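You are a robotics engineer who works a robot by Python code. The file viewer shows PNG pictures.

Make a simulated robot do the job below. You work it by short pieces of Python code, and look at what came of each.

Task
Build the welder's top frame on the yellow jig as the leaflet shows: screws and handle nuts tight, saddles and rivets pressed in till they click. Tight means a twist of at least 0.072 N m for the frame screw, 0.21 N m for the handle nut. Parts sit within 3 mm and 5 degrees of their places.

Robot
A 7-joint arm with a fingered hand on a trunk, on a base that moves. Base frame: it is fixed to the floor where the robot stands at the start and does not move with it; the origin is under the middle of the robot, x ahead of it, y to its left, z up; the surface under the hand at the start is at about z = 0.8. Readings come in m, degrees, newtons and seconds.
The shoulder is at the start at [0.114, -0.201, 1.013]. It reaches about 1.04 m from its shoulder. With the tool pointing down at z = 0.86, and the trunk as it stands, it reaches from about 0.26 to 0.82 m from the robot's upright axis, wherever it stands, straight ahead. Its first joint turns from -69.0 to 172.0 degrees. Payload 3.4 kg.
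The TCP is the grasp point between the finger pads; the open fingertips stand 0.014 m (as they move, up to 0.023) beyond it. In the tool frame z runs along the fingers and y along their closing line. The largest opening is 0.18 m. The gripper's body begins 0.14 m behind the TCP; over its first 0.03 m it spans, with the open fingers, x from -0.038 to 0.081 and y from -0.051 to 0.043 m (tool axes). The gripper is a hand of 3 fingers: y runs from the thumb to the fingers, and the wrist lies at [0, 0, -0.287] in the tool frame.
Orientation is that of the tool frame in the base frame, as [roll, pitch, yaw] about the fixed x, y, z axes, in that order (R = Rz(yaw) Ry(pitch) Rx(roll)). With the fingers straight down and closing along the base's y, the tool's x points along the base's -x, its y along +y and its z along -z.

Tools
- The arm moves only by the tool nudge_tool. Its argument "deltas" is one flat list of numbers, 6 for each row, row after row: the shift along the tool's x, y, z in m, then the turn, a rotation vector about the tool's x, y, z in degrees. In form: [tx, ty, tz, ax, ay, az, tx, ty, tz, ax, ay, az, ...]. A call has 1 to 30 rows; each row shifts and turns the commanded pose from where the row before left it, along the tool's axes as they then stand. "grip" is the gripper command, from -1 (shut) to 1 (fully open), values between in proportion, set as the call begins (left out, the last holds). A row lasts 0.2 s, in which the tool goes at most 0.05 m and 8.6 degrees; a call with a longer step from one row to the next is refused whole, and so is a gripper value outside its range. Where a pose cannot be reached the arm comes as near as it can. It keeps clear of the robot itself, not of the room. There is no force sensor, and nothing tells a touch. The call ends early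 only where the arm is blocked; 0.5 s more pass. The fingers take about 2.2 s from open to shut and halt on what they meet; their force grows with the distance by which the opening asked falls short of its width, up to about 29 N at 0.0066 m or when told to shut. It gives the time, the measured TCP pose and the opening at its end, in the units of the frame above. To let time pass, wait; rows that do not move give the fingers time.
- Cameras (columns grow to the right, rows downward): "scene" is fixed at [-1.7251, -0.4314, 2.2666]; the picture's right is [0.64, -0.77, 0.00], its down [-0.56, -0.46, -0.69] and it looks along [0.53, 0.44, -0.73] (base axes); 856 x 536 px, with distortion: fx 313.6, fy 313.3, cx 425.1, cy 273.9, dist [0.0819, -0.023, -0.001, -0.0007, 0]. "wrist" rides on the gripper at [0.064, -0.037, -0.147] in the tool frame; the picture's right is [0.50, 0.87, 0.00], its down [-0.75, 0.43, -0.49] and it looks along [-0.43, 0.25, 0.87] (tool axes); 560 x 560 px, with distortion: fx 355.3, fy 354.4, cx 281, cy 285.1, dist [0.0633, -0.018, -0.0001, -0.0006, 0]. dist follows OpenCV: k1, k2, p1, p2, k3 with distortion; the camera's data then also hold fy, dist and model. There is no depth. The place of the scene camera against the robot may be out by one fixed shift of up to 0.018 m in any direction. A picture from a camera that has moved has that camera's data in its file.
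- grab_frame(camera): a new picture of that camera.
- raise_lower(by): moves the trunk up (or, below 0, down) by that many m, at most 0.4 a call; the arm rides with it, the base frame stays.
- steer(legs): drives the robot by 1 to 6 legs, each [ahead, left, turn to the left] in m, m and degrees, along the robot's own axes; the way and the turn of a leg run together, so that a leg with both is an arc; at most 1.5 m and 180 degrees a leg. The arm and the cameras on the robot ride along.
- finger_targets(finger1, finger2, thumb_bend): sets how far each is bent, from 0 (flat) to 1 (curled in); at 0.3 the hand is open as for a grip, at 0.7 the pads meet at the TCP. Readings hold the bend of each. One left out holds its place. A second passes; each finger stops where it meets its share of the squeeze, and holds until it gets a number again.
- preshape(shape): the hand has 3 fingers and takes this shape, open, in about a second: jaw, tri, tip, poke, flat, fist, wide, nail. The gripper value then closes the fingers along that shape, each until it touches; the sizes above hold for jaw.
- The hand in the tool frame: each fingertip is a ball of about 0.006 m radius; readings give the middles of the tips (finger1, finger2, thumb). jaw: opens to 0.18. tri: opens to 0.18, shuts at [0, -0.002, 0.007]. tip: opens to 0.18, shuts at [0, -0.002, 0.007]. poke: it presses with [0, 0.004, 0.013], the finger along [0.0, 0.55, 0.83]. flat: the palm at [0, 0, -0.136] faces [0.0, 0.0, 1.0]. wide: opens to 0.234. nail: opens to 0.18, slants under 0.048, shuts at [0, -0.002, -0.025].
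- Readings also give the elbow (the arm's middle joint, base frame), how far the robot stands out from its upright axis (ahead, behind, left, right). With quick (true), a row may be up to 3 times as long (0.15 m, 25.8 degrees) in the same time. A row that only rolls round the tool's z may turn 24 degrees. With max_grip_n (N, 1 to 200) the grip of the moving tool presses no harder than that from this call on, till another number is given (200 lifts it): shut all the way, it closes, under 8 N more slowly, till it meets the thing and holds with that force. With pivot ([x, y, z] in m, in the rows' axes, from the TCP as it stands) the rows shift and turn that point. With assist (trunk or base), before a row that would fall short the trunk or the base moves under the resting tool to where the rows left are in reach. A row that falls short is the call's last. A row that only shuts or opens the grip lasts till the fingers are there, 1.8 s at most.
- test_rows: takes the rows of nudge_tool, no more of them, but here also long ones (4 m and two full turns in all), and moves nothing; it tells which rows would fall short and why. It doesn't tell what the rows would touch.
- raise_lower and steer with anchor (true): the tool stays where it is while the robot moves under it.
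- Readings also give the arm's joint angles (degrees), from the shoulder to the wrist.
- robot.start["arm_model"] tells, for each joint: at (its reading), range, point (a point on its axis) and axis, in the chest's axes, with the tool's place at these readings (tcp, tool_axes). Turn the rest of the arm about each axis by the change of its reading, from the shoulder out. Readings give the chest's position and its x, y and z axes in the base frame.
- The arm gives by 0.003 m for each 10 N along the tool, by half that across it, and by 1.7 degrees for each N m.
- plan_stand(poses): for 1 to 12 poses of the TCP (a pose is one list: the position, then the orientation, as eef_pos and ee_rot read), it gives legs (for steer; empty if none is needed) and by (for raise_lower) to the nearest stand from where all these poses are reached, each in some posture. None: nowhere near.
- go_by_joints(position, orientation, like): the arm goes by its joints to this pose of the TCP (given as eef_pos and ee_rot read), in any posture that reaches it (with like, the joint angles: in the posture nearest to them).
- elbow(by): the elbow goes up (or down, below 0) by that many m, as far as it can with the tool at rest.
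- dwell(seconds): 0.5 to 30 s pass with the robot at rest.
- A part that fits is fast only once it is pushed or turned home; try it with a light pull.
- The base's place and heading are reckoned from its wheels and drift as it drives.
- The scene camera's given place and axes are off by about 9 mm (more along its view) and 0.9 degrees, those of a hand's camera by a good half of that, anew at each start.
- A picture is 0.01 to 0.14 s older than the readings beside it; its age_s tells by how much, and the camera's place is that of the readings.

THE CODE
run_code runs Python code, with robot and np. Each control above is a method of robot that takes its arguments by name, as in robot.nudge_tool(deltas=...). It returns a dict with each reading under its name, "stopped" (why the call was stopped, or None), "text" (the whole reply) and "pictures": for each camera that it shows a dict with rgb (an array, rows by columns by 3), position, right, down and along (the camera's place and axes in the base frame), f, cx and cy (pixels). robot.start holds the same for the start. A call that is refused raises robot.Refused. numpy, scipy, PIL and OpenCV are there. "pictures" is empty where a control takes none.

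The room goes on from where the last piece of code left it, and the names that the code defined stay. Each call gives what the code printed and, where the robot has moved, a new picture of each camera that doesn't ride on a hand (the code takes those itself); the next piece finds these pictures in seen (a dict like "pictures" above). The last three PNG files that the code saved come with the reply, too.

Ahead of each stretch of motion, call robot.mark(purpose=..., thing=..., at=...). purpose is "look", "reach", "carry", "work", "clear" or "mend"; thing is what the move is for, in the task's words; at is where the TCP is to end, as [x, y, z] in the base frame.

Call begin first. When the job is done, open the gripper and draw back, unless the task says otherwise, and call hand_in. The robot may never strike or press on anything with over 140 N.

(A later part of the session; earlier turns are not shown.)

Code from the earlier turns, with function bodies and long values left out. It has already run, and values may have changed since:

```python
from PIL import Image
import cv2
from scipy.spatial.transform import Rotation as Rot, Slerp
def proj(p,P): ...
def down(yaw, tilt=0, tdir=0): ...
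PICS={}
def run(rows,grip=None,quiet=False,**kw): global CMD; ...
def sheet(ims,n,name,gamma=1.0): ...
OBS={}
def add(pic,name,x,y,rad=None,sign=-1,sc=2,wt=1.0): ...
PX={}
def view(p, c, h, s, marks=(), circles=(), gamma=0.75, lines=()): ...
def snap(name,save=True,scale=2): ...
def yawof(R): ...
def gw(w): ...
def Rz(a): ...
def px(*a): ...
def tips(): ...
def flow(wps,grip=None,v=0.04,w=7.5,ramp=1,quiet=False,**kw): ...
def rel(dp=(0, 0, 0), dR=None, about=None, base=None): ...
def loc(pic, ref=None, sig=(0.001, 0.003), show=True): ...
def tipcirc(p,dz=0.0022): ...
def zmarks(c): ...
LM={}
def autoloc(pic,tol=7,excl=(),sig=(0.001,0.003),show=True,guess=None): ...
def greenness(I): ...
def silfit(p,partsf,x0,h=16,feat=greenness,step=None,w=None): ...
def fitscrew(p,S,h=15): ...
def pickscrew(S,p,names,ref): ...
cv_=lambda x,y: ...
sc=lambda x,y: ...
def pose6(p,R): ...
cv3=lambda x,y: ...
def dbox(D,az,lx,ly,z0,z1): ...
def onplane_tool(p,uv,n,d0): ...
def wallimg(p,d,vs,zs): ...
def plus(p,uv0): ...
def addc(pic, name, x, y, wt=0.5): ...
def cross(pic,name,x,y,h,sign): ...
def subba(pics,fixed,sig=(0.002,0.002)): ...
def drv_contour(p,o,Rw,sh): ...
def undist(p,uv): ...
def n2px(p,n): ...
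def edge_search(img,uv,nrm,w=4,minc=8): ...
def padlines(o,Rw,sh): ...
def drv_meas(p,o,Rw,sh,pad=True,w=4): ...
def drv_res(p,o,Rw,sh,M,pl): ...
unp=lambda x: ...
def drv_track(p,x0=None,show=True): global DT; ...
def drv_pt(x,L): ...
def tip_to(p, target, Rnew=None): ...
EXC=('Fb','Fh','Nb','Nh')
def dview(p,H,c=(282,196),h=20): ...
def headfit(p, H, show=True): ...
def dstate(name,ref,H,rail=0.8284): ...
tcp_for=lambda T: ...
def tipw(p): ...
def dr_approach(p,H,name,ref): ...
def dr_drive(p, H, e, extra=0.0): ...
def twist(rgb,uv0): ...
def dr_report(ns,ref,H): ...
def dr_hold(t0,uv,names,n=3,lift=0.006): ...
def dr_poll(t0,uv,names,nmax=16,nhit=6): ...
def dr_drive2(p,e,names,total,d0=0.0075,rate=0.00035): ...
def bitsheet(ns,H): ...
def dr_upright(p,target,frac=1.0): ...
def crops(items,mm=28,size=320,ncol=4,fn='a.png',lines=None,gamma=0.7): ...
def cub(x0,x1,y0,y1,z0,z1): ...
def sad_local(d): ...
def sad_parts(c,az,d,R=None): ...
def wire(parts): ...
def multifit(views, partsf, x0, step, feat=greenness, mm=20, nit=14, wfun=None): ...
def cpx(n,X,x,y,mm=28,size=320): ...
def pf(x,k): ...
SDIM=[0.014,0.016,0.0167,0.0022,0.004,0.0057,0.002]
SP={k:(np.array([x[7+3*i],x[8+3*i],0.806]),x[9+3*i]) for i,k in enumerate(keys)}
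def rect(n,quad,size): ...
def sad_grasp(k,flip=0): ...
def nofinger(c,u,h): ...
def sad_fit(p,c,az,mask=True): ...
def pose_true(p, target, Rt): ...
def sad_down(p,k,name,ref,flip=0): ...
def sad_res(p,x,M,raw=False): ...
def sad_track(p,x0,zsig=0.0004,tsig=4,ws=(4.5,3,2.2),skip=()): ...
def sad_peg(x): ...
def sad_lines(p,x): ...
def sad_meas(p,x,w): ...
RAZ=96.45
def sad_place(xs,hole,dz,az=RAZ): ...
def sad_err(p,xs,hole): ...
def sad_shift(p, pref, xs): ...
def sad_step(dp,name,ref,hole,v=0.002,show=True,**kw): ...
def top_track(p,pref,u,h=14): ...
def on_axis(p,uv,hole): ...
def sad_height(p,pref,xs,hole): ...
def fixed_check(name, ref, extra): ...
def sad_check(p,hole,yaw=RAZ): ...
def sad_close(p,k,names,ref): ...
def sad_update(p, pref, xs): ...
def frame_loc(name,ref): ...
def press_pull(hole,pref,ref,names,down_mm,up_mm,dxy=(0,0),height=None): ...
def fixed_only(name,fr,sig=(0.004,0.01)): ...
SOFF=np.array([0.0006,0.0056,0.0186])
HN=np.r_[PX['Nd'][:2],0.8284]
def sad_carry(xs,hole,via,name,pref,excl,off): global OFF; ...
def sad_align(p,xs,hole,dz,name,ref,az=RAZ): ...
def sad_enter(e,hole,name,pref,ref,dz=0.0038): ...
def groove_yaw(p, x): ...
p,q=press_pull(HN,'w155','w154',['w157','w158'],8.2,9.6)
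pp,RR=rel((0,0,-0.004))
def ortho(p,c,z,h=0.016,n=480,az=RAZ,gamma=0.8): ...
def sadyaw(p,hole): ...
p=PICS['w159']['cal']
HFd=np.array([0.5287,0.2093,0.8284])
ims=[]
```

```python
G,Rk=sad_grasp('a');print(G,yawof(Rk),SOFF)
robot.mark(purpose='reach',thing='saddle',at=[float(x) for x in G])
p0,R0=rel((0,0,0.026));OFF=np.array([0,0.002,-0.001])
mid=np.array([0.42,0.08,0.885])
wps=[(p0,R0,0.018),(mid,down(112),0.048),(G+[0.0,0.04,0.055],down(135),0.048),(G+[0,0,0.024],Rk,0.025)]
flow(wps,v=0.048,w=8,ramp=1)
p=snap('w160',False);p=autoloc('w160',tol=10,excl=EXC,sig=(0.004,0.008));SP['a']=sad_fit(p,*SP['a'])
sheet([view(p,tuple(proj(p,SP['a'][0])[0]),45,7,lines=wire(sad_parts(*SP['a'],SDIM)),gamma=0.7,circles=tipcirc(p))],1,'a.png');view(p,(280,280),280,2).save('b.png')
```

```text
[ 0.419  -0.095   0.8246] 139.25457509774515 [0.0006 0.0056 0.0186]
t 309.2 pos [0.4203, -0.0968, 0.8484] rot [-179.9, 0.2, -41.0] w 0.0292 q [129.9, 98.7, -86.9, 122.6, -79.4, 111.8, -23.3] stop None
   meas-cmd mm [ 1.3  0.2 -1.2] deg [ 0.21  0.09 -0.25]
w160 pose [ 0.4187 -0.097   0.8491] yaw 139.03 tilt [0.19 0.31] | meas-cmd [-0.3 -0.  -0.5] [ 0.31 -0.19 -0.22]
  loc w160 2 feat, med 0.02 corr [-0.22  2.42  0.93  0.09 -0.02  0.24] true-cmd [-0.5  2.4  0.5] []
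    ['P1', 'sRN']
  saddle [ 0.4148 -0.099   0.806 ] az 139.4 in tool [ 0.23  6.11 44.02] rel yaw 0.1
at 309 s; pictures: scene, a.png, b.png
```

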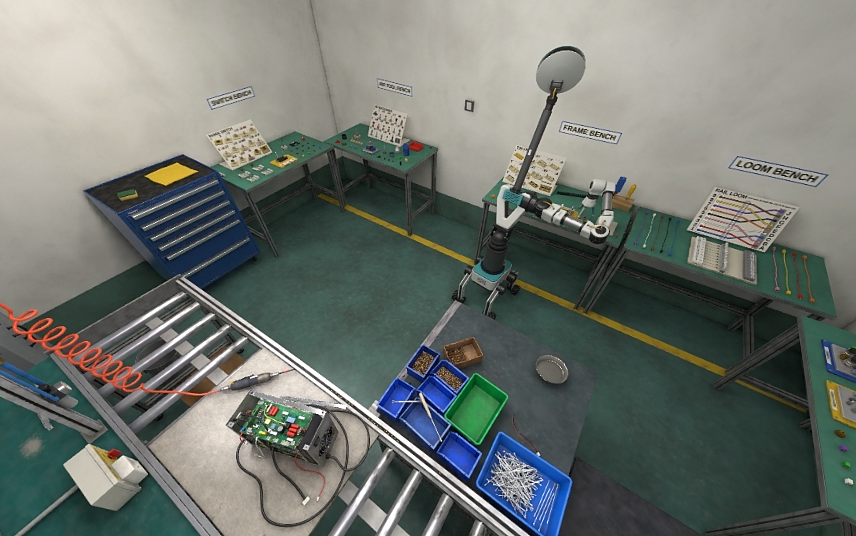

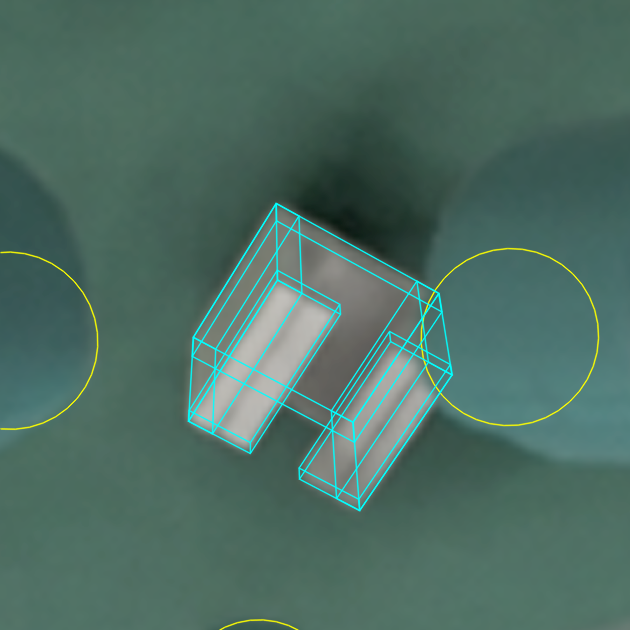

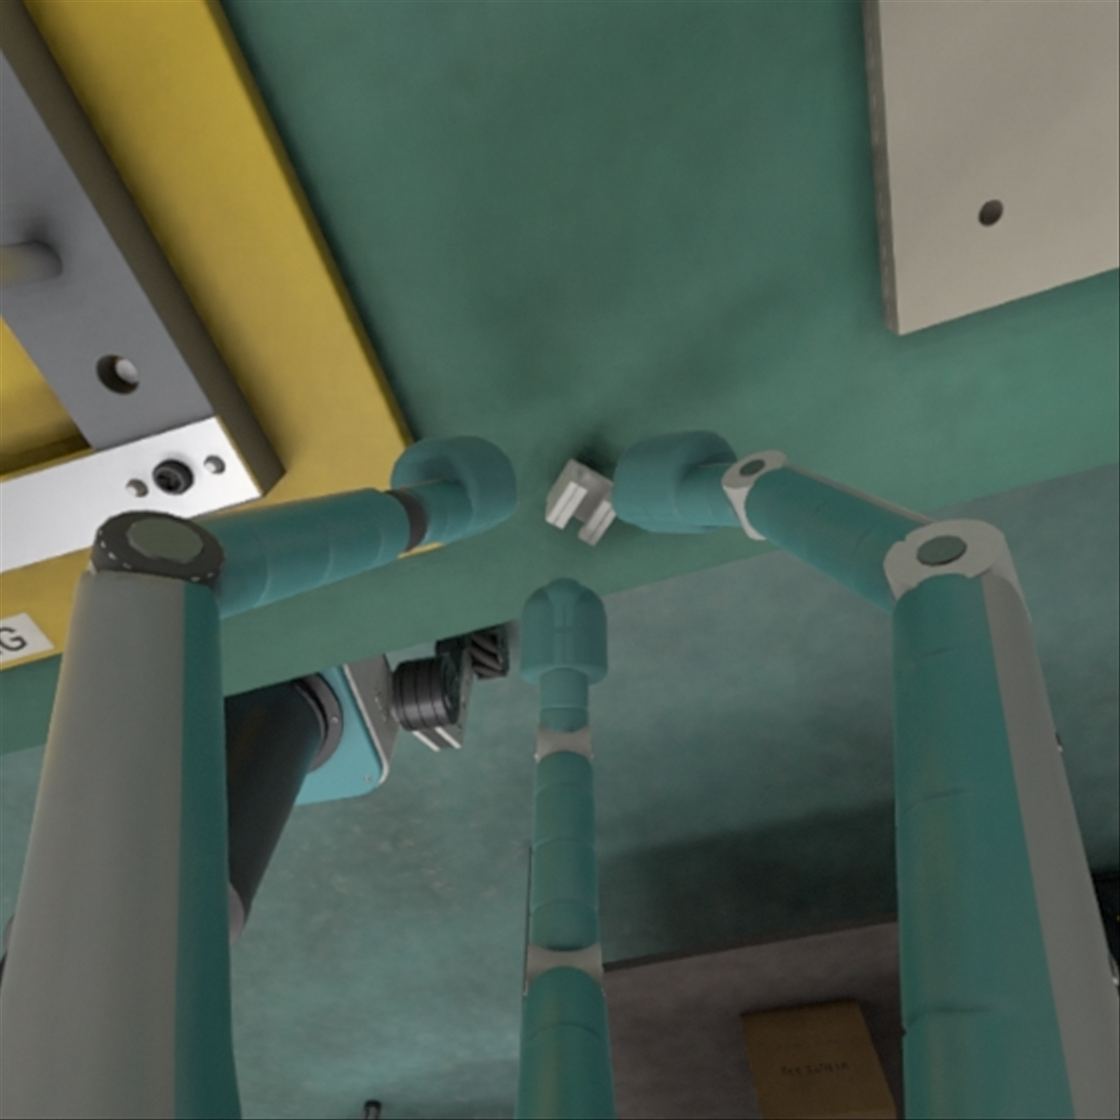

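```python
p=sad_down(p,'a','w161','w160')
```

```text
w161 pose [ 0.419  -0.0955  0.824 ] yaw 138.97 tilt [0.21 0.16] | meas-cmd [ 0.4  1.3 -0.1] [ 0.16 -0.21 -0.38]
  loc w161 1 feat, med 0.05 corr [-0.33  1.84 -0.69  0.05  0.02  0.01] true-cmd [ 0.1  3.1 -0.8] []
  saddle [ 0.4156 -0.0997  0.806 ] az 137.9 in tool [ 1.61  6.63 17.26] rel yaw -1.0
  target in tool [ 0.6  5.6 18.6]
at 310 s; pictures: scene, a.png
```

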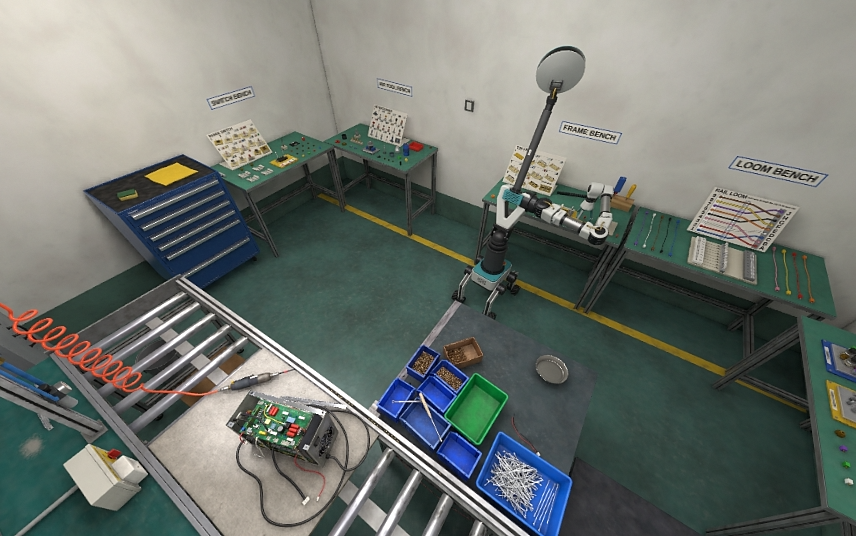

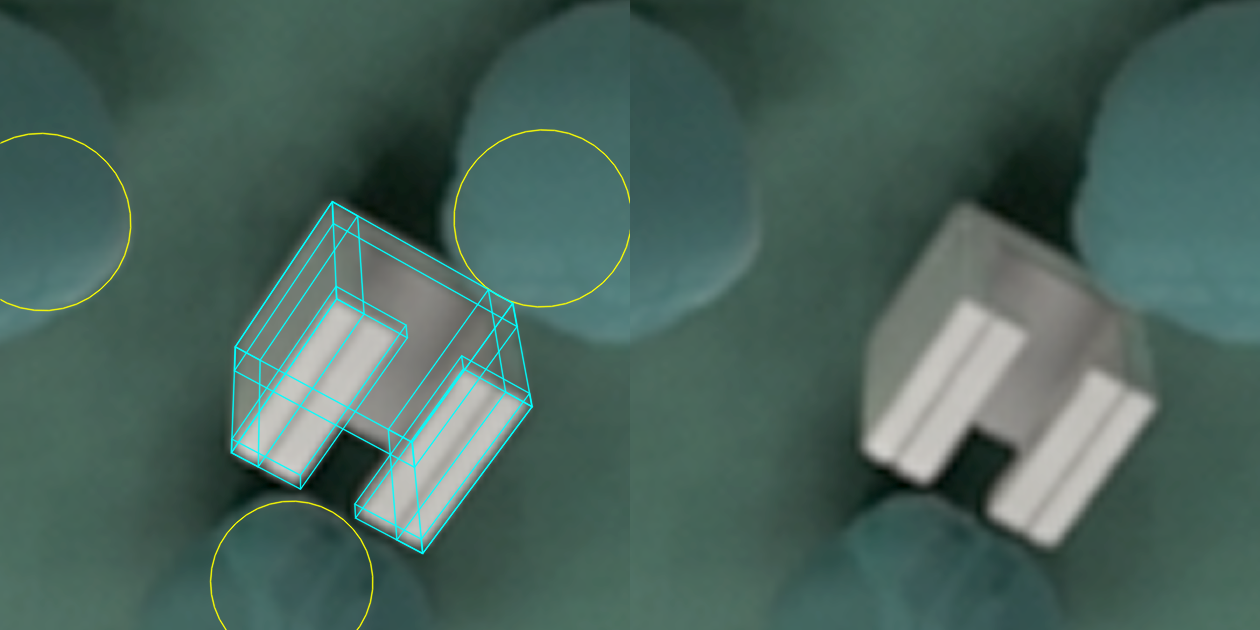

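```python
for nm in ('w160','w161'):
    p=PICS[nm]['cal'];print(nm,{n:np.round(proj(p,PX[n])[0]*2).tolist() for n in ('Q1','Q2','RHN','sRN','P1','C1','C2','C3','C4') if n in PX})
view(PICS['w161']['cal'],(280,280),280,2).save('b.png')
print([n for n in PX])
```

```text
w160 {'Q1': [-20000.0, -20000.0], 'Q2': [-20000.0, -20000.0], 'RHN': [120.0, 374.0], 'sRN': [173.0, 476.0], 'P1': [990.0, 213.0], 'C1': [-20000.0, -20000.0], 'C2': [-529.0, 790.0], 'C3': [39.0, -269.0], 'C4': [411.0, 526.0]}
w161 {'Q1': [-20000.0, -20000.0], 'Q2': [-20000.0, -20000.0], 'RHN': [53.0, 410.0], 'sRN': [119.0, 524.0], 'P1': [1061.0, 217.0], 'C1': [-20000.0, -20000.0], 'C2': [-616.0, 856.0], 'C3': [-68.0, -349.0], 'C4': [396.0, 570.0]}
['AH1', 'AH2', 'Ac1', 'Ac2', 'Ac3', 'Ac4', 'Ah1', 'Ah2', 'Astud', 'C1', 'C2', 'C3', 'J1', 'J2', 'J3', 'L1', 'L2', 'R1', 'hd1', 'lf', 'nut1', 'r1a', 'r1b', 'r1c', 'r1d', 'r1e', 'r1g', 'r2a', 'r2b', 'r2c', 'r2d', 'r2e', 'r2g', 'sp1', 'BH1', 'BH2', 'Bh1', 'Bh2', 'R2', 'Bstud', 'nut2', 'r1f', 'r2f', 'C4', 'J4', 'T1', 'T2', 'r1h', 'r1i', 'r2h', 'r2i', 's1', 'T3', 'T4', 'sp2', 'LhF', 'LhN', 'LpFi', 'LpNi', 'Lstud', 'RhF', 'RhN', 'RpFi', 'RpFo', 'RpNi', 'RpNo', 'Rstud', 'LHF', 'RHF', 'q1a', 'q1b', 'q1c', 'Fd', 'Fe', 'Ff', 'LHN', 'Nd', 'Ne', 'Nf', 'Nb', 'Nh', 'Fb', 'Fh', 'RHN', 'hRF', 'P1', 'P2', 'P3', 'P4', 'P5', 'P6', 'P7', 'P8', 'P9', 'P10', 's2', 'v1', 'hRN', 'hLN', 'hLF', 'Bp', 'K1', 'K2', 'K4', 'Yp', 'bc1', 'bc2', 'br1', 'br2', 'hc', 'hd2', 'rkh', 'Q1', 'Q2', 'sRF', 'sRN', 'sLN', 'sLF', 'x1', 'x2', 'x3', 'x4', 'x5', 'x6', 'KA']
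at 310 s; pictures: b.png
```

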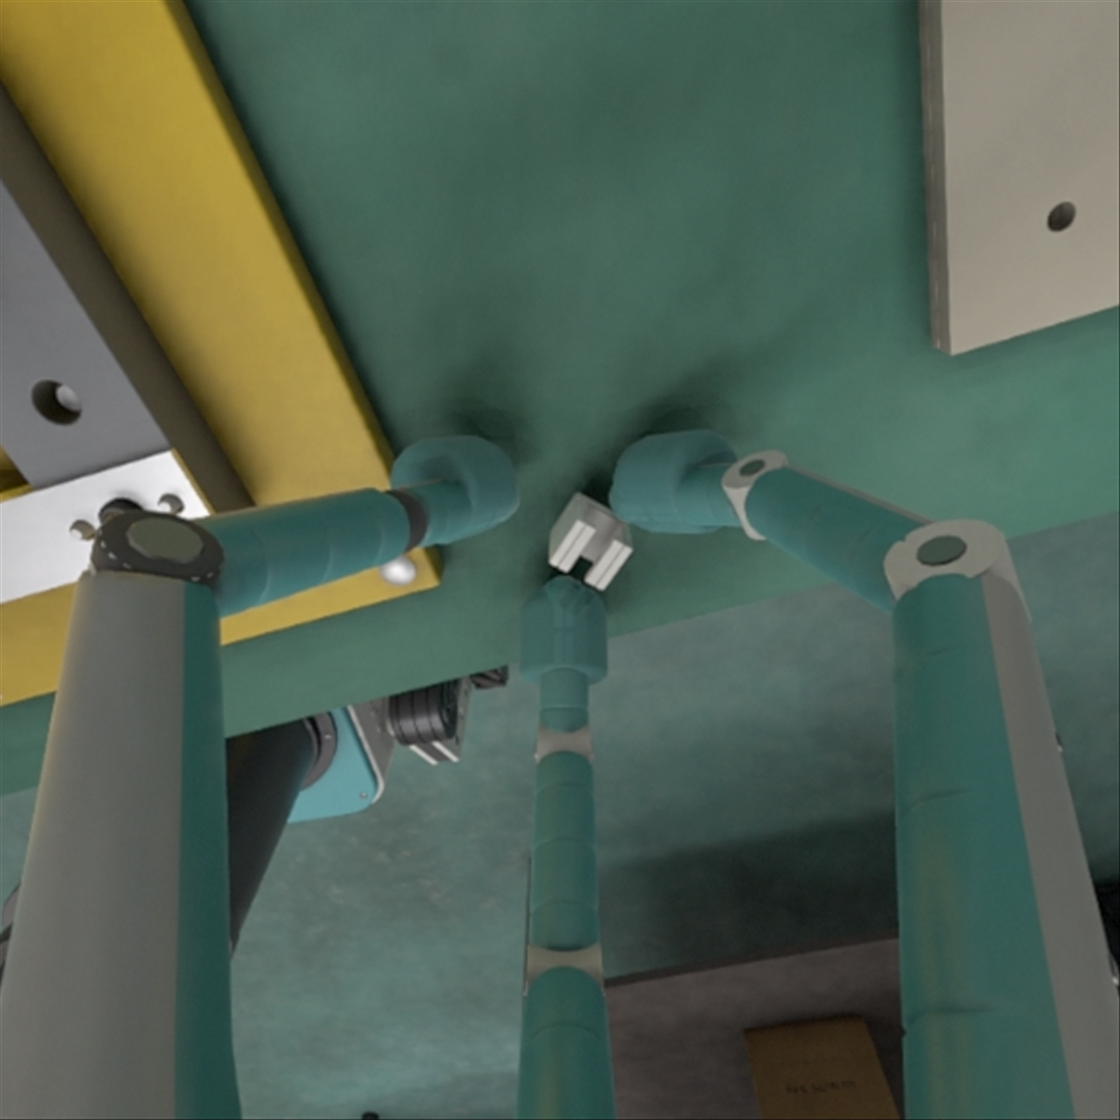

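```python
addc('w160','Q3',901,334);addc('w161','Q3',950,354)
add('w161','C4',399,571,rad=7.5,sign=1,wt=0.4)
def ellip(p,uv,r,n=24):
    g=p['rgb'].astype(float).mean(2);t=np.linspace(0,6.2832,n,endpoint=False);N=np.c_[np.cos(t),np.sin(t)];e,ok=edge_search(-g,np.array(uv)+r*N,N,3,6);return np.array(cv2.fitEllipse(e[ok].astype(np.float32))[0])
for nm,uv,r in (('w160',px(118,374),10),('w161',px(57,401),11.5)):
    c=ellip(PICS[nm],uv,r);print(c*2);OBS[(nm,'RHN')]=(c,0.4)
subba(['w160','w161'],set(PX)-{'Q3'},sig=(0.004,0.004))
p=PICS['w160']['cal'];sad_fit(p,*SP['a']);p=PICS['w161']['cal'];SP['a']=sad_fit(p,*SP['a']);print(p['pose'][0])
```

```text
[116.4739 374.0036]
[ 55.9595 402.161 ]
w160 4 [-0.27  2.4   0.78  0.03  0.02  0.26] med 0.25 [('RHN', 1.0)]
w161 4 [-0.69  2.36  0.04 -0.07 -0.17  0.27] med 0.57 [('C4', 2.5), ('RHN', 1.0)]
   Q3 [ 0.4436 -0.1877  0.8082]
  saddle [ 0.4148 -0.0991  0.806 ] az 139.4 in tool [ 0.29  6.07 43.88] rel yaw 0.1
  saddle [ 0.4149 -0.0991  0.806 ] az 138.1 in tool [ 1.26  6.86 17.99] rel yaw -1.1
[ 0.4183 -0.0931  0.824 ]
at 310 s; pictures: none, as the robot has not moved
```

```python
p,xs=sad_close(p,'a',['w162','w163'],'w161')
```

```text
w162 pose [ 0.4173 -0.0957  0.8245] yaw 138.97 tilt [0.18 0.14] | meas-cmd [-0.9  2.4 -0.2] [ 0.14 -0.18 -0.39]
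  in tool [ 0.89  5.91 18.46]
t 312.3 pos [0.4189, -0.0959, 0.8242] rot [-179.9, 0.1, -41.0] w 0.0038 q [127.5, 100.4, -88.5, 124.1, -81.6, 108.3, -24.1] stop None
   meas-cmd mm [ 0.7  2.3 -0.5] deg [ 0.14  0.01 -0.35]
   tips [[9.0, 4.5, 8.1], [-10.4, 4.8, 8.0], [0.6, -6.9, 7.2]] bend [0.68, 0.68, 0.69] w 0.0038
w163 pose [ 0.4174 -0.0958  0.8246] yaw 138.97 tilt [0.19 0.14] | meas-cmd [-0.8  2.4 -0.1] [ 0.14 -0.19 -0.38]
  saddle in tool [ 0.42  4.88 18.82] rot [ 3.5  1.3 -0.7] peg [ 0.56  4.52 24.81] {'o-1': (12, -0.05), 'i-1': (12, 0.02), 'e-1-1': (5, -0.22), 'e-11': (5, -0.05), 'o1': (12, 0.06), 'i1': (12, 0.15), 'e1-1': (5, -0.2), 'e11': (5, -0.16), 'b1': (5, 0.02), 'b2': (5, -0.12)}
at 312 s; pictures: scene, a.png
```

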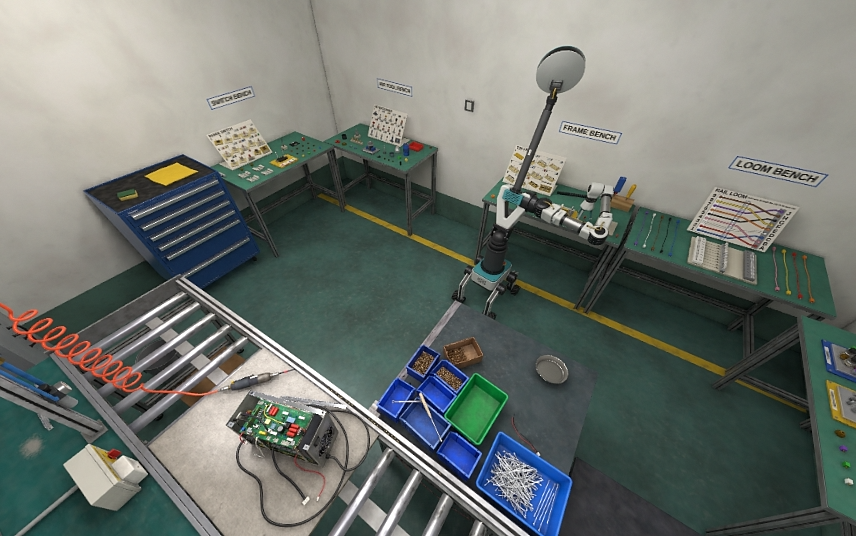

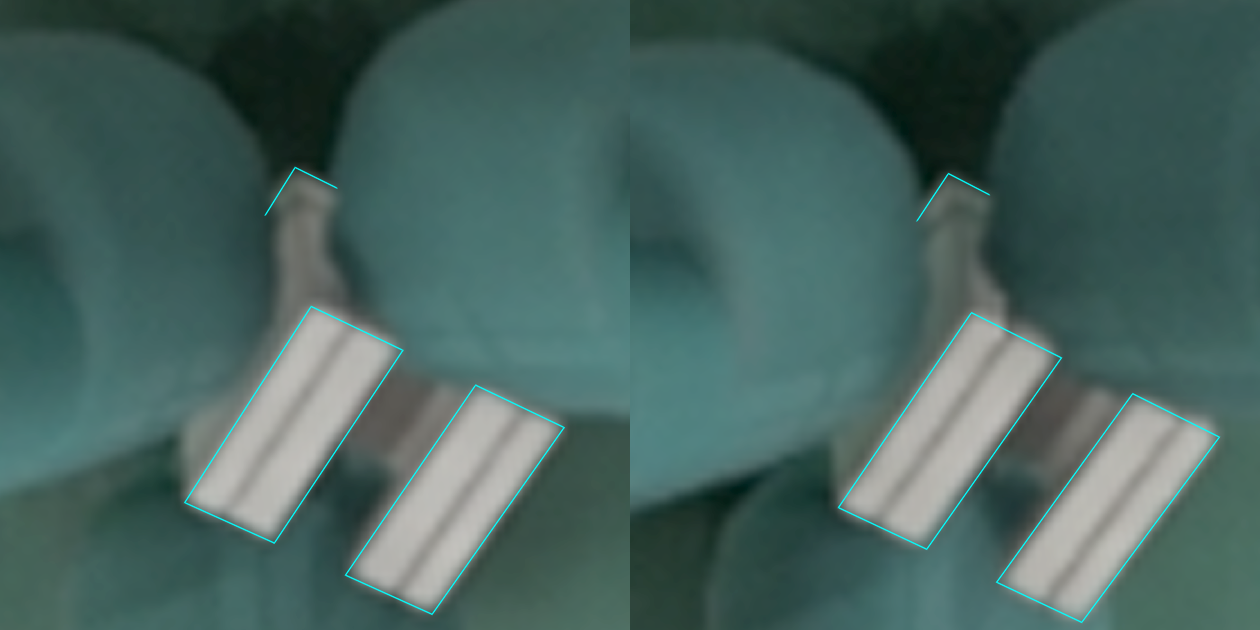

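```python
HN2=np.r_[PX['Nf'][:2],0.8284]
robot.mark(purpose='carry',thing='saddle',at=[0.4435,0.078,0.847])
pp,RR=rel((0,0,0.014));flow([(pp,RR,0.008)],ramp=0,quiet=True);tips()
p=snap('w164',False);xs=sad_track(p,xs,zsig=0.0001)
sheet([view(p,(286,262),35,9,lines=sad_lines(p,xs),gamma=0.7)],1,'a.png')
```

```text
tips [[9.0, 4.5, 8.1], [-10.4, 4.8, 8.0], [0.6, -6.9, 7.2]] bend [0.68, 0.68, 0.69] w 0.0038
w164 pose [ 0.4178 -0.0965  0.838 ] yaw 139.01 tilt [0.23 0.22] | meas-cmd [-0.4  1.7 -0.8] [ 0.22 -0.23 -0.35]
  saddle in tool [ 0.37  4.87 18.88] rot [ 3.8  1.2 -0.6] peg [ 0.49  4.47 24.87] {'o-1': (12, 0.03), 'i-1': (12, 0.08), 'e-1-1': (5, -0.24), 'e-11': (5, -0.07), 'o1': (12, 0.05), 'i1': (12, 0.18), 'e1-1': (5, -0.18), 'e11': (5, -0.15), 'b1': (5, 0.04), 'b2': (5, -0.13)}
at 313 s; pictures: scene, a.png
```

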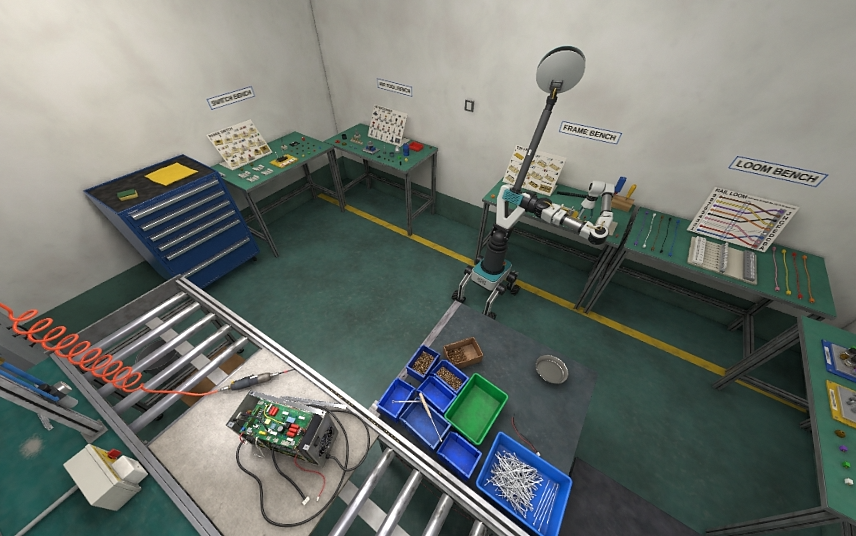

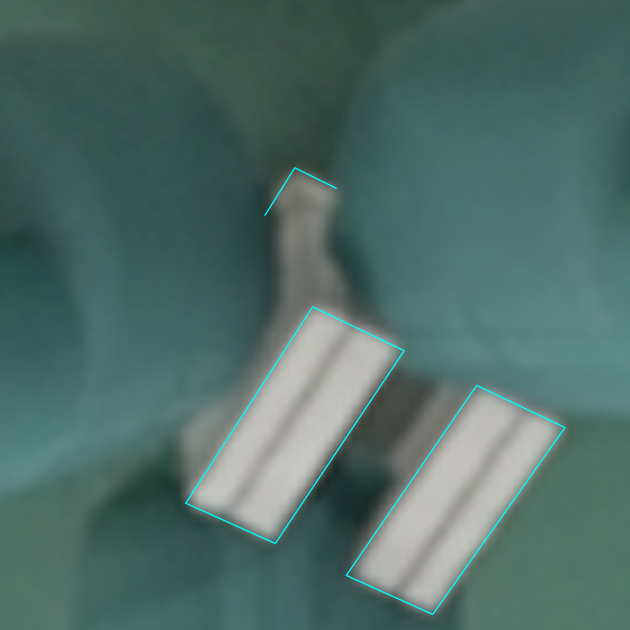

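```python
via=[(np.array([0.42,-0.08,0.872]),down(134),0.035),(np.array([0.432,0.0,0.89]),down(114),0.048)]
p,xs,e=sad_carry(xs,HN2,via,'w165','w164',('Nf',),(0,0.004,-0.001))
x2=sad_track(p,xs,zsig=0.0001);sad_err(p,x2,HN2)
```

```text
t 315.7 pos [0.446, 0.0765, 0.8566] rot [176.1, 1.1, -84.4] w 0.0033 q [127.3, 71.1, -87.5, 127.4, -69.3, 103.7, 53.4] stop None
   meas-cmd mm [ 1.4  1.5 -1.3] deg [-0.1   0.06 -0.19]
   tips [[9.0, 4.5, 8.1], [-10.4, 4.8, 8.0], [-0.2, -6.5, 6.6]] bend [0.68, 0.68, 0.7] w 0.0033
w165 pose [0.4445 0.0766 0.8582] yaw 95.66 tilt [-3.77  0.7 ] | meas-cmd [-0.   1.6  0.3] [-0.11 -0.15 -0.21]
  loc w165 6 feat, med 0.35 corr [-0.17  3.05 -0.87 -0.35 -0.02 -0.07] true-cmd [-0.2  4.7 -0.6] [('C2', 1.0)]
    ['Fe', 'Ne', 'RHN', 'C2', 'sRN', 'sLF']
  top moved in hand [0.05 0.27 0.  ] px [0.52 0.16]
  peg-hole [-0.4   0.45  4.4 ] yaw 96.2 lean [ 0.2 -0.5]
  saddle in tool [ 0.39  4.88 18.92] rot [ 4.7  1.  -0. ] peg [ 0.5   4.38 24.89] {'o-1': (12, -0.01), 'i-1': (12, 0.05), 'e-1-1': (5, -0.1), 'e-11': (5, 0.05), 'o1': (12, 0.04), 'i1': (12, 0.08), 'e1-1': (5, -0.17), 'e11': (5, -0.23), 'b1': (4, 0.09), 'b2': (4, -0.14)}
  peg-hole [-0.06  0.54  4.35] yaw 95.6 lean [ 1.1 -0.2]
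at 316 s; pictures: scene, a.png, b.png
```

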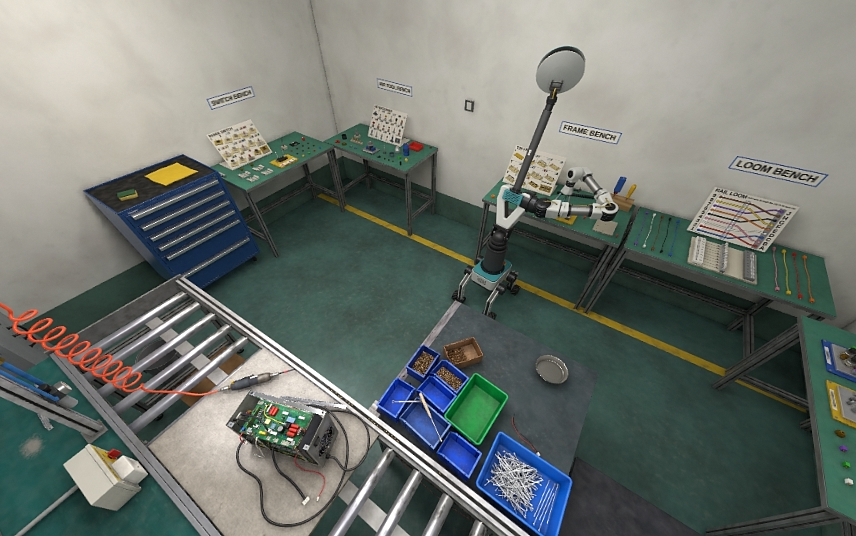

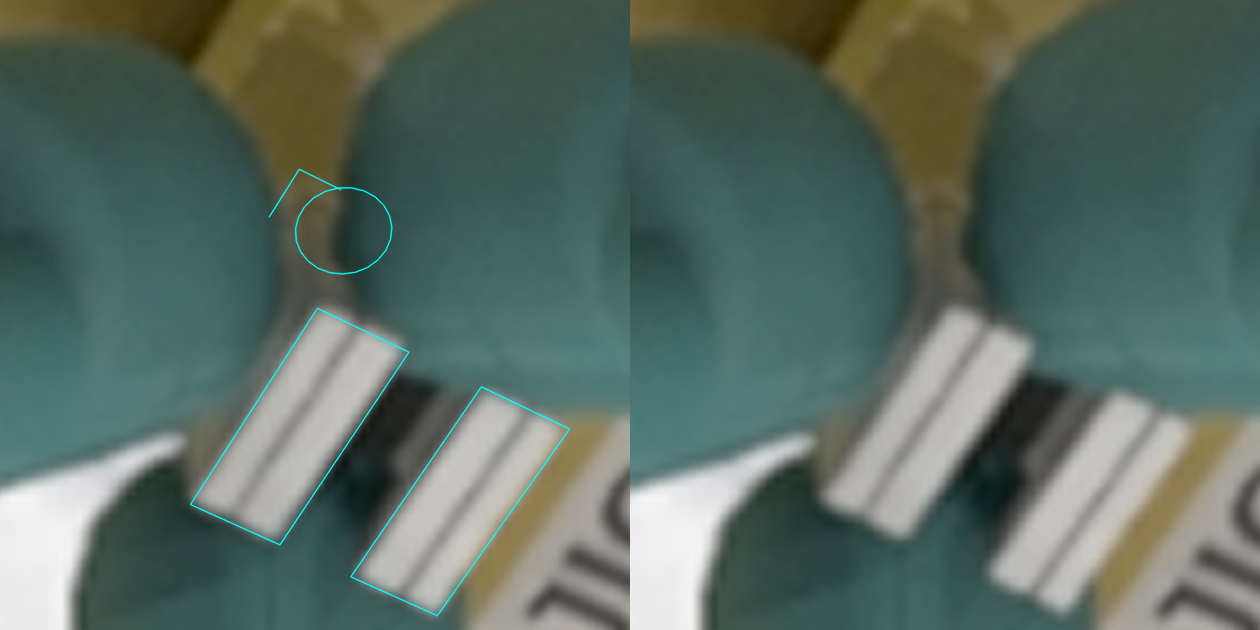

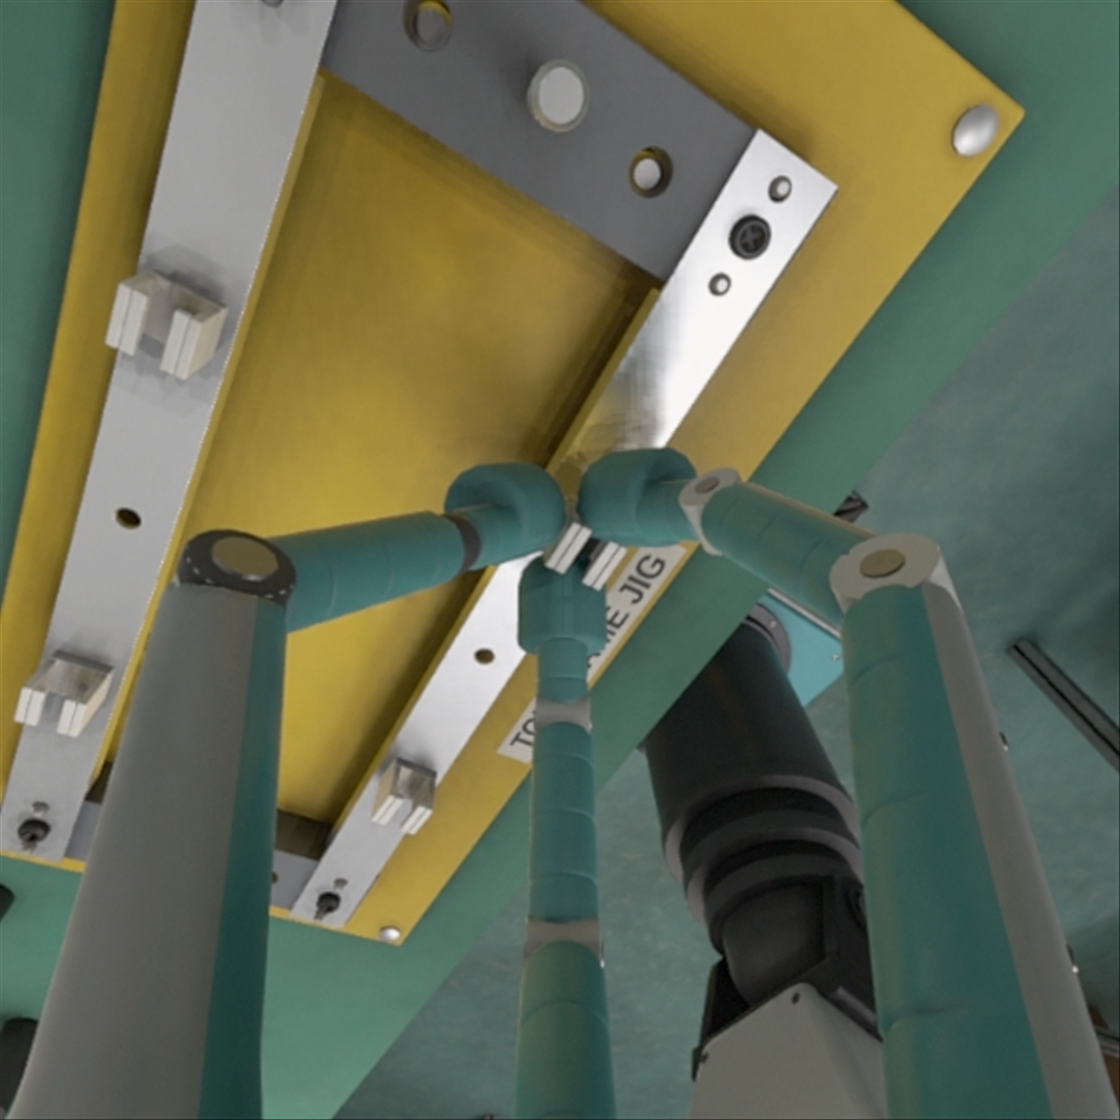

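```python
xs=x2.copy()
add('w165','sLN',328,902,rad=6,wt=0.4)
OBS.pop(('w165','C2'),None);p=loc('w165',None,(0.003,0.006));sad_err(p,xs,HN2)
p,xs,e=sad_align(p,xs,HN2,0.001,'w166','w165',az=RAZ+0.6)
x2=sad_track(p,xs,zsig=0.0001);sad_err(p,x2,HN2)
```

```text
loc w165 6 feat, med 0.25 corr [-0.26  3.08 -0.86 -0.46 -0.18 -0.03] true-cmd [-0.3  4.7 -0.6] []
  peg-hole [-0.07  0.51  4.35] yaw 95.6 lean [ 1.2 -0.3]
w166 pose [0.4473 0.0759 0.8541] yaw 97.23 tilt [-4.66  0.8 ] | meas-cmd [ 2.2  1.5 -0.4] [-0.2  -0.51 -0.08]
  loc w166 4 feat, med 0.14 corr [-1.9   3.63 -0.04 -0.3  -0.03 -0.  ] true-cmd [ 0.3  5.1 -0.4] []
  top moved in hand [0.09 0.08 0.  ] px [ 0.22 -0.06]
  peg-hole [0.59 0.28 1.14] yaw 97.2 lean [0.2 0.1]
  saddle in tool [ 0.37  4.9  18.96] rot [ 5.   0.8 -0.2] peg [ 0.46  4.38 24.93] {'o-1': (12, -0.03), 'i-1': (12, -0.01), 'e-1-1': (5, -0.11), 'e-11': (5, 0.03), 'o1': (12, 0.02), 'i1': (12, 0.03), 'e1-1': (5, -0.32), 'e11': (5, -0.22), 'b1': (5, 0.02), 'b2': (5, -0.06)}
  peg-hole [0.65 0.42 1.1 ] yaw 97.3 lean [0.4 0.3]
at 316 s; pictures: scene, a.png
```

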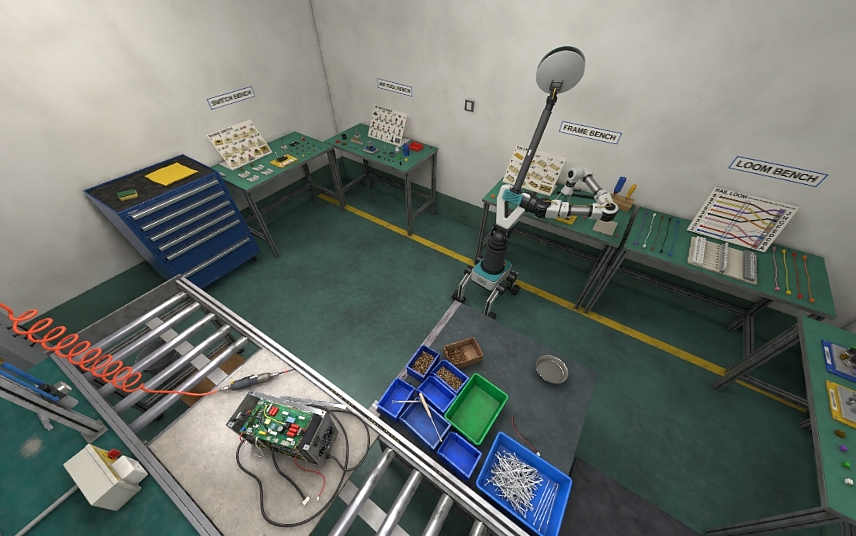

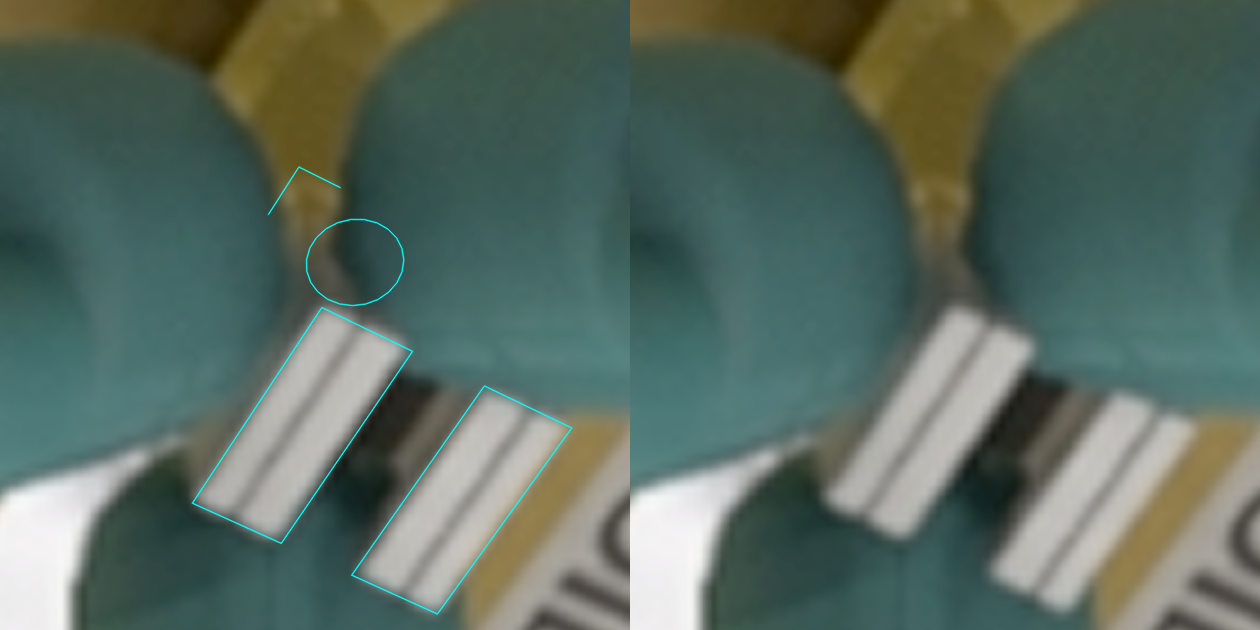

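```python
xs=x2.copy();e=sad_err(p,xs,HN2)
p,e=sad_enter(e,HN2,'w167','w166','w165')
x2=sad_track(p,xs,zsig=0.0001);sad_err(p,x2,HN2)
```

```text
peg-hole [0.65 0.42 1.1 ] yaw 97.3 lean [0.4 0.3]
w167 pose [0.4447 0.0744 0.8495] yaw 97.14 tilt [-4.74  0.78] | meas-cmd [ 0.1  0.2 -1.1] [-0.23 -0.43 -0.16]
  loc w167 3 feat, med 0.06 corr [-0.13  4.48  1.06 -0.14 -0.14  0.11] true-cmd [-0.1  4.7 -0.1] []
  peg-hole [-0.19 -0.27 -2.36] yaw 97.3 lean [0.4 0.4]
  top shift [0. 0.] gap under base 3.58 lateral [-0.38 -0.41]
  saddle in tool [ 0.49  4.9  18.97] rot [ 5.   1.2 -0.2] peg [ 0.62  4.38 24.95] {'o-1': (12, -0.05), 'i-1': (12, -0.04), 'e-1-1': (5, -0.07), 'e-11': (5, 0.06), 'o1': (12, 0.03), 'i1': (12, 0.0), 'e1-1': (5, -0.25), 'e11': (5, -0.27), 'b1': (5, 0.15), 'b2': (4, -0.05)}
  peg-hole [-0.17 -0.42 -2.38] yaw 97.4 lean [0.5 0. ]
at 317 s; pictures: scene, a.png
```

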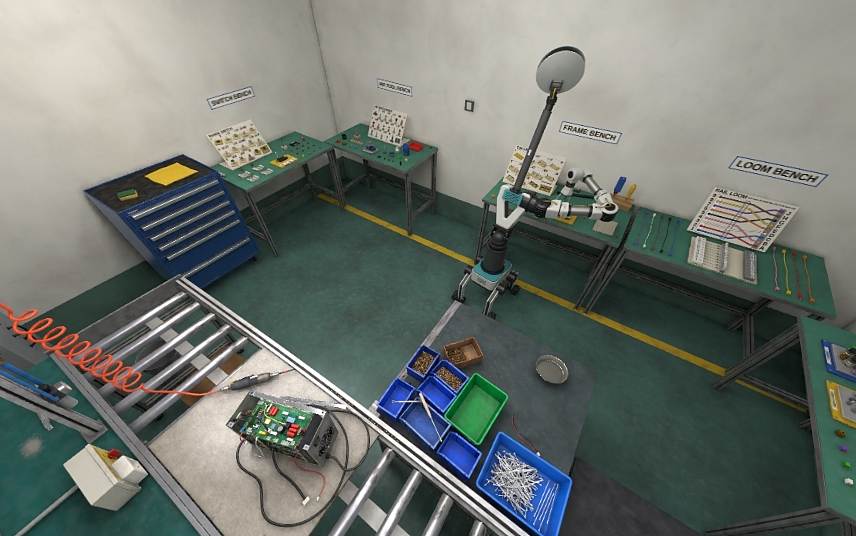

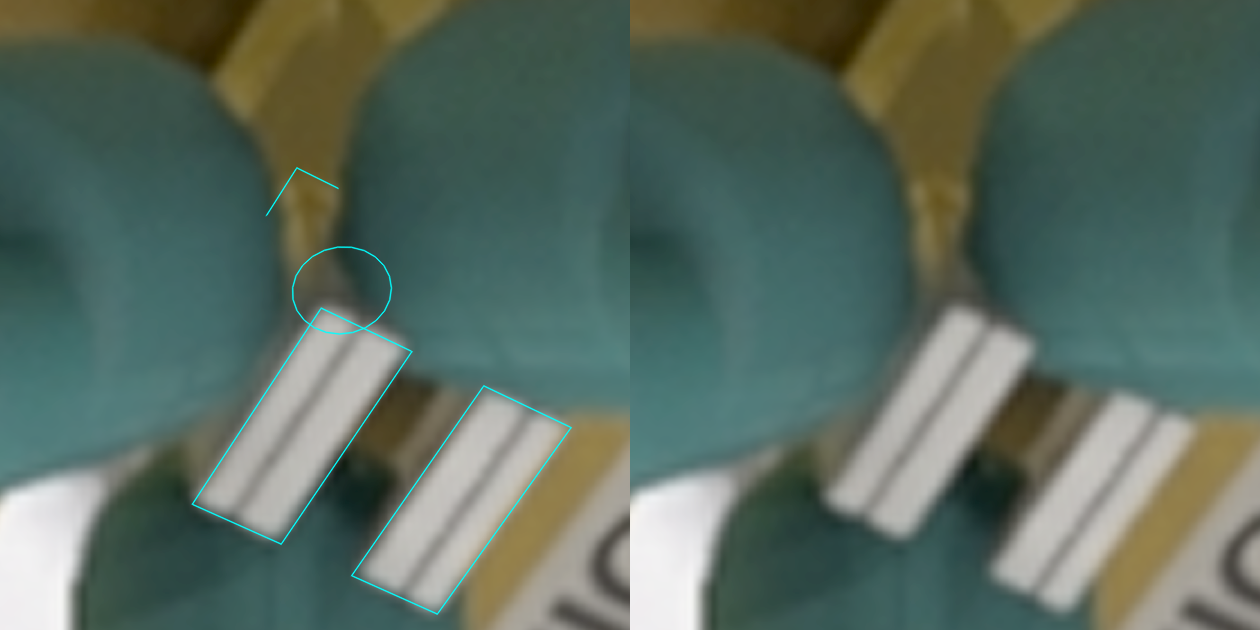

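```python
robot.mark(purpose='work',thing='saddle',at=[0.4445,0.078,0.8465])
p,q=press_pull(HN2,'w166','w165',['w168','w169'],9.2,9.4)
sheet([view(p,(286,262),45,7,gamma=0.7),view(q,(286,262),45,7,gamma=0.7)],2,'a.png')
```

```text
t 318.6 pos [0.4461, 0.0758, 0.8462] rot [175.2, 1.6, -82.9] w 0.0025 q [125.5, 71.4, -87.9, 127.2, -70.3, 102.9, 51.1] stop None
   meas-cmd mm [1.5 1.7 4.8] deg [-0.01 -0.21 -0.09]
w168 pose [0.4447 0.0763 0.8456] yaw 97.27 tilt [-4.74  0.85] | meas-cmd [0.1 2.2 4.1] [-0.15 -0.43 -0.04]
t 319.8 pos [0.4457, 0.0753, 0.8488] rot [175.3, 1.6, -82.9] w 0.0017 q [125.8, 71.4, -87.4, 127.4, -69.9, 103.3, 51.4] stop None
   meas-cmd mm [ 1.1  1.2 -2. ] deg [ 0.   -0.31 -0.09]
w169 pose [0.4442 0.0758 0.8487] yaw 97.25 tilt [-4.56  0.74] | meas-cmd [-0.4  1.6 -2.2] [-0.26 -0.61 -0.05]
  loc w168 5 feat, med 0.11 corr [-0.08  2.95  0.6  -0.39 -0.2  -0.07] true-cmd [-0.   5.1  4.7] []
  top shift [0.05 1.7 ] gap under base 1.22 lateral [-0.07 -0.07]
  loc w169 4 feat, med 0.07 corr [ 0.15  3.32 -1.18 -0.22 -0.68  0.15] true-cmd [-0.3  4.9 -3.3] []
  top shift [-0.65  0.45] gap under base 1.23 lateral [-0.11 -0.12]
  hand rose against the frame by 1.32, commanded 9.4
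at 320 s; pictures: scene, a.png
```

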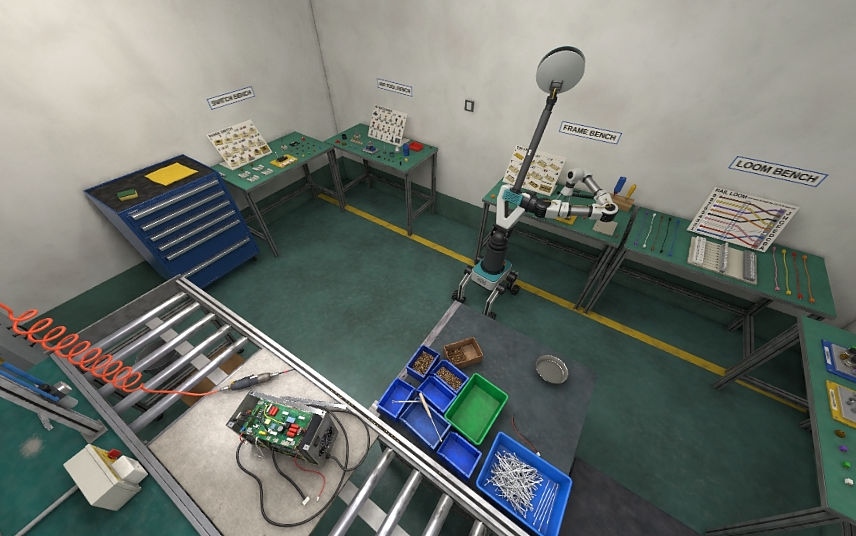

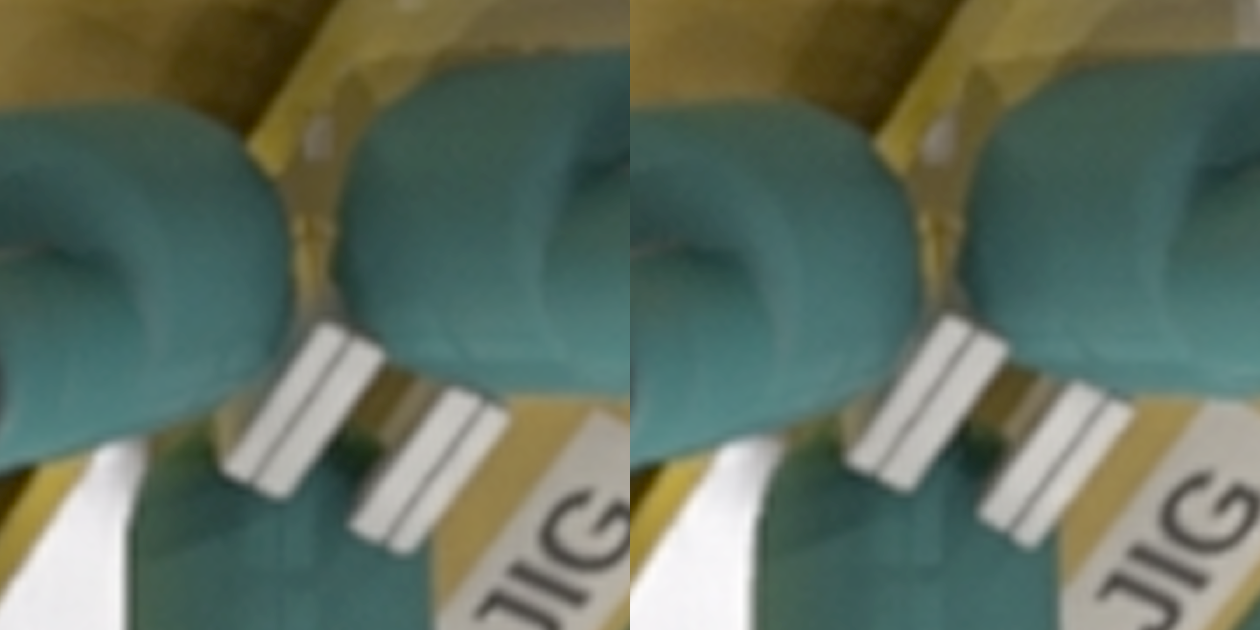

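```python
robot.mark(purpose='clear',thing='saddle',at=[0.4445,0.078,0.847])
pp,RR=rel((0,0,-0.004));flow([(pp,RR,0.004)],ramp=0,quiet=True)
run(np.zeros((1,6)),grip=gw(0.028));tips()
p=snap('w170',False);p=loc('w170','w165');sad_check(p,HN2);sadyaw(p,HN2)
LM.pop('Nf',None)
view(p,(280,280),280,2).save('b.png')
```

```text
t 322.2 pos [0.4461, 0.0748, 0.8469] rot [175.3, 1.5, -82.8] w 0.0275 q [125.4, 71.4, -87.5, 127.4, -70.2, 103.1, 51.3] stop None
   meas-cmd mm [1.5 0.7 0.1] deg [-0.1  -0.33  0.01]
   tips [[17.9, 9.7, 7.1], [-18.4, 10.9, 7.9], [0.4, -20.5, 8.3]] bend [0.64, 0.63, 0.64] w 0.0275
w170 pose [0.4447 0.0764 0.8472] yaw 97.24 tilt [-4.81  0.75] | meas-cmd [0.1 2.3 0.4] [-0.25 -0.36 -0.06]
  loc w170 4 feat, med 0.34 corr [-0.2   2.77 -1.15 -0.16 -0.03 -0.1 ] true-cmd [-0.1  5.  -0.7] []
  saddle in tool [-0.01  5.21 18.4 ] rot [5.  1.7 0.5] peg [ 0.17  4.68 24.38] {'o-1': (12, -0.15), 'i-1': (12, -0.05), 'e-1-1': (5, -0.1), 'e-11': (5, -0.21), 'o1': (12, 0.0), 'i1': (12, 0.04), 'e1-1': (5, -0.05), 'e11': (5, -0.03)}
  placed: gap 1.15 lateral [-0.1  -0.11] yaw 96.6
  saddle in tool [-0.01  5.21 18.4 ] rot [5.  1.7 0.5] peg [ 0.17  4.68 24.38] {'o-1': (12, -0.15), 'i-1': (12, -0.05), 'e-1-1': (5, -0.1), 'e-11': (5, -0.21), 'o1': (12, 0.0), 'i1': (12, 0.04), 'e1-1': (5, -0.05), 'e11': (5, -0.03)}
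  groove yaw 96.7 [-0.  -0.2]
at 322 s; pictures: scene, a.png, b.png
```

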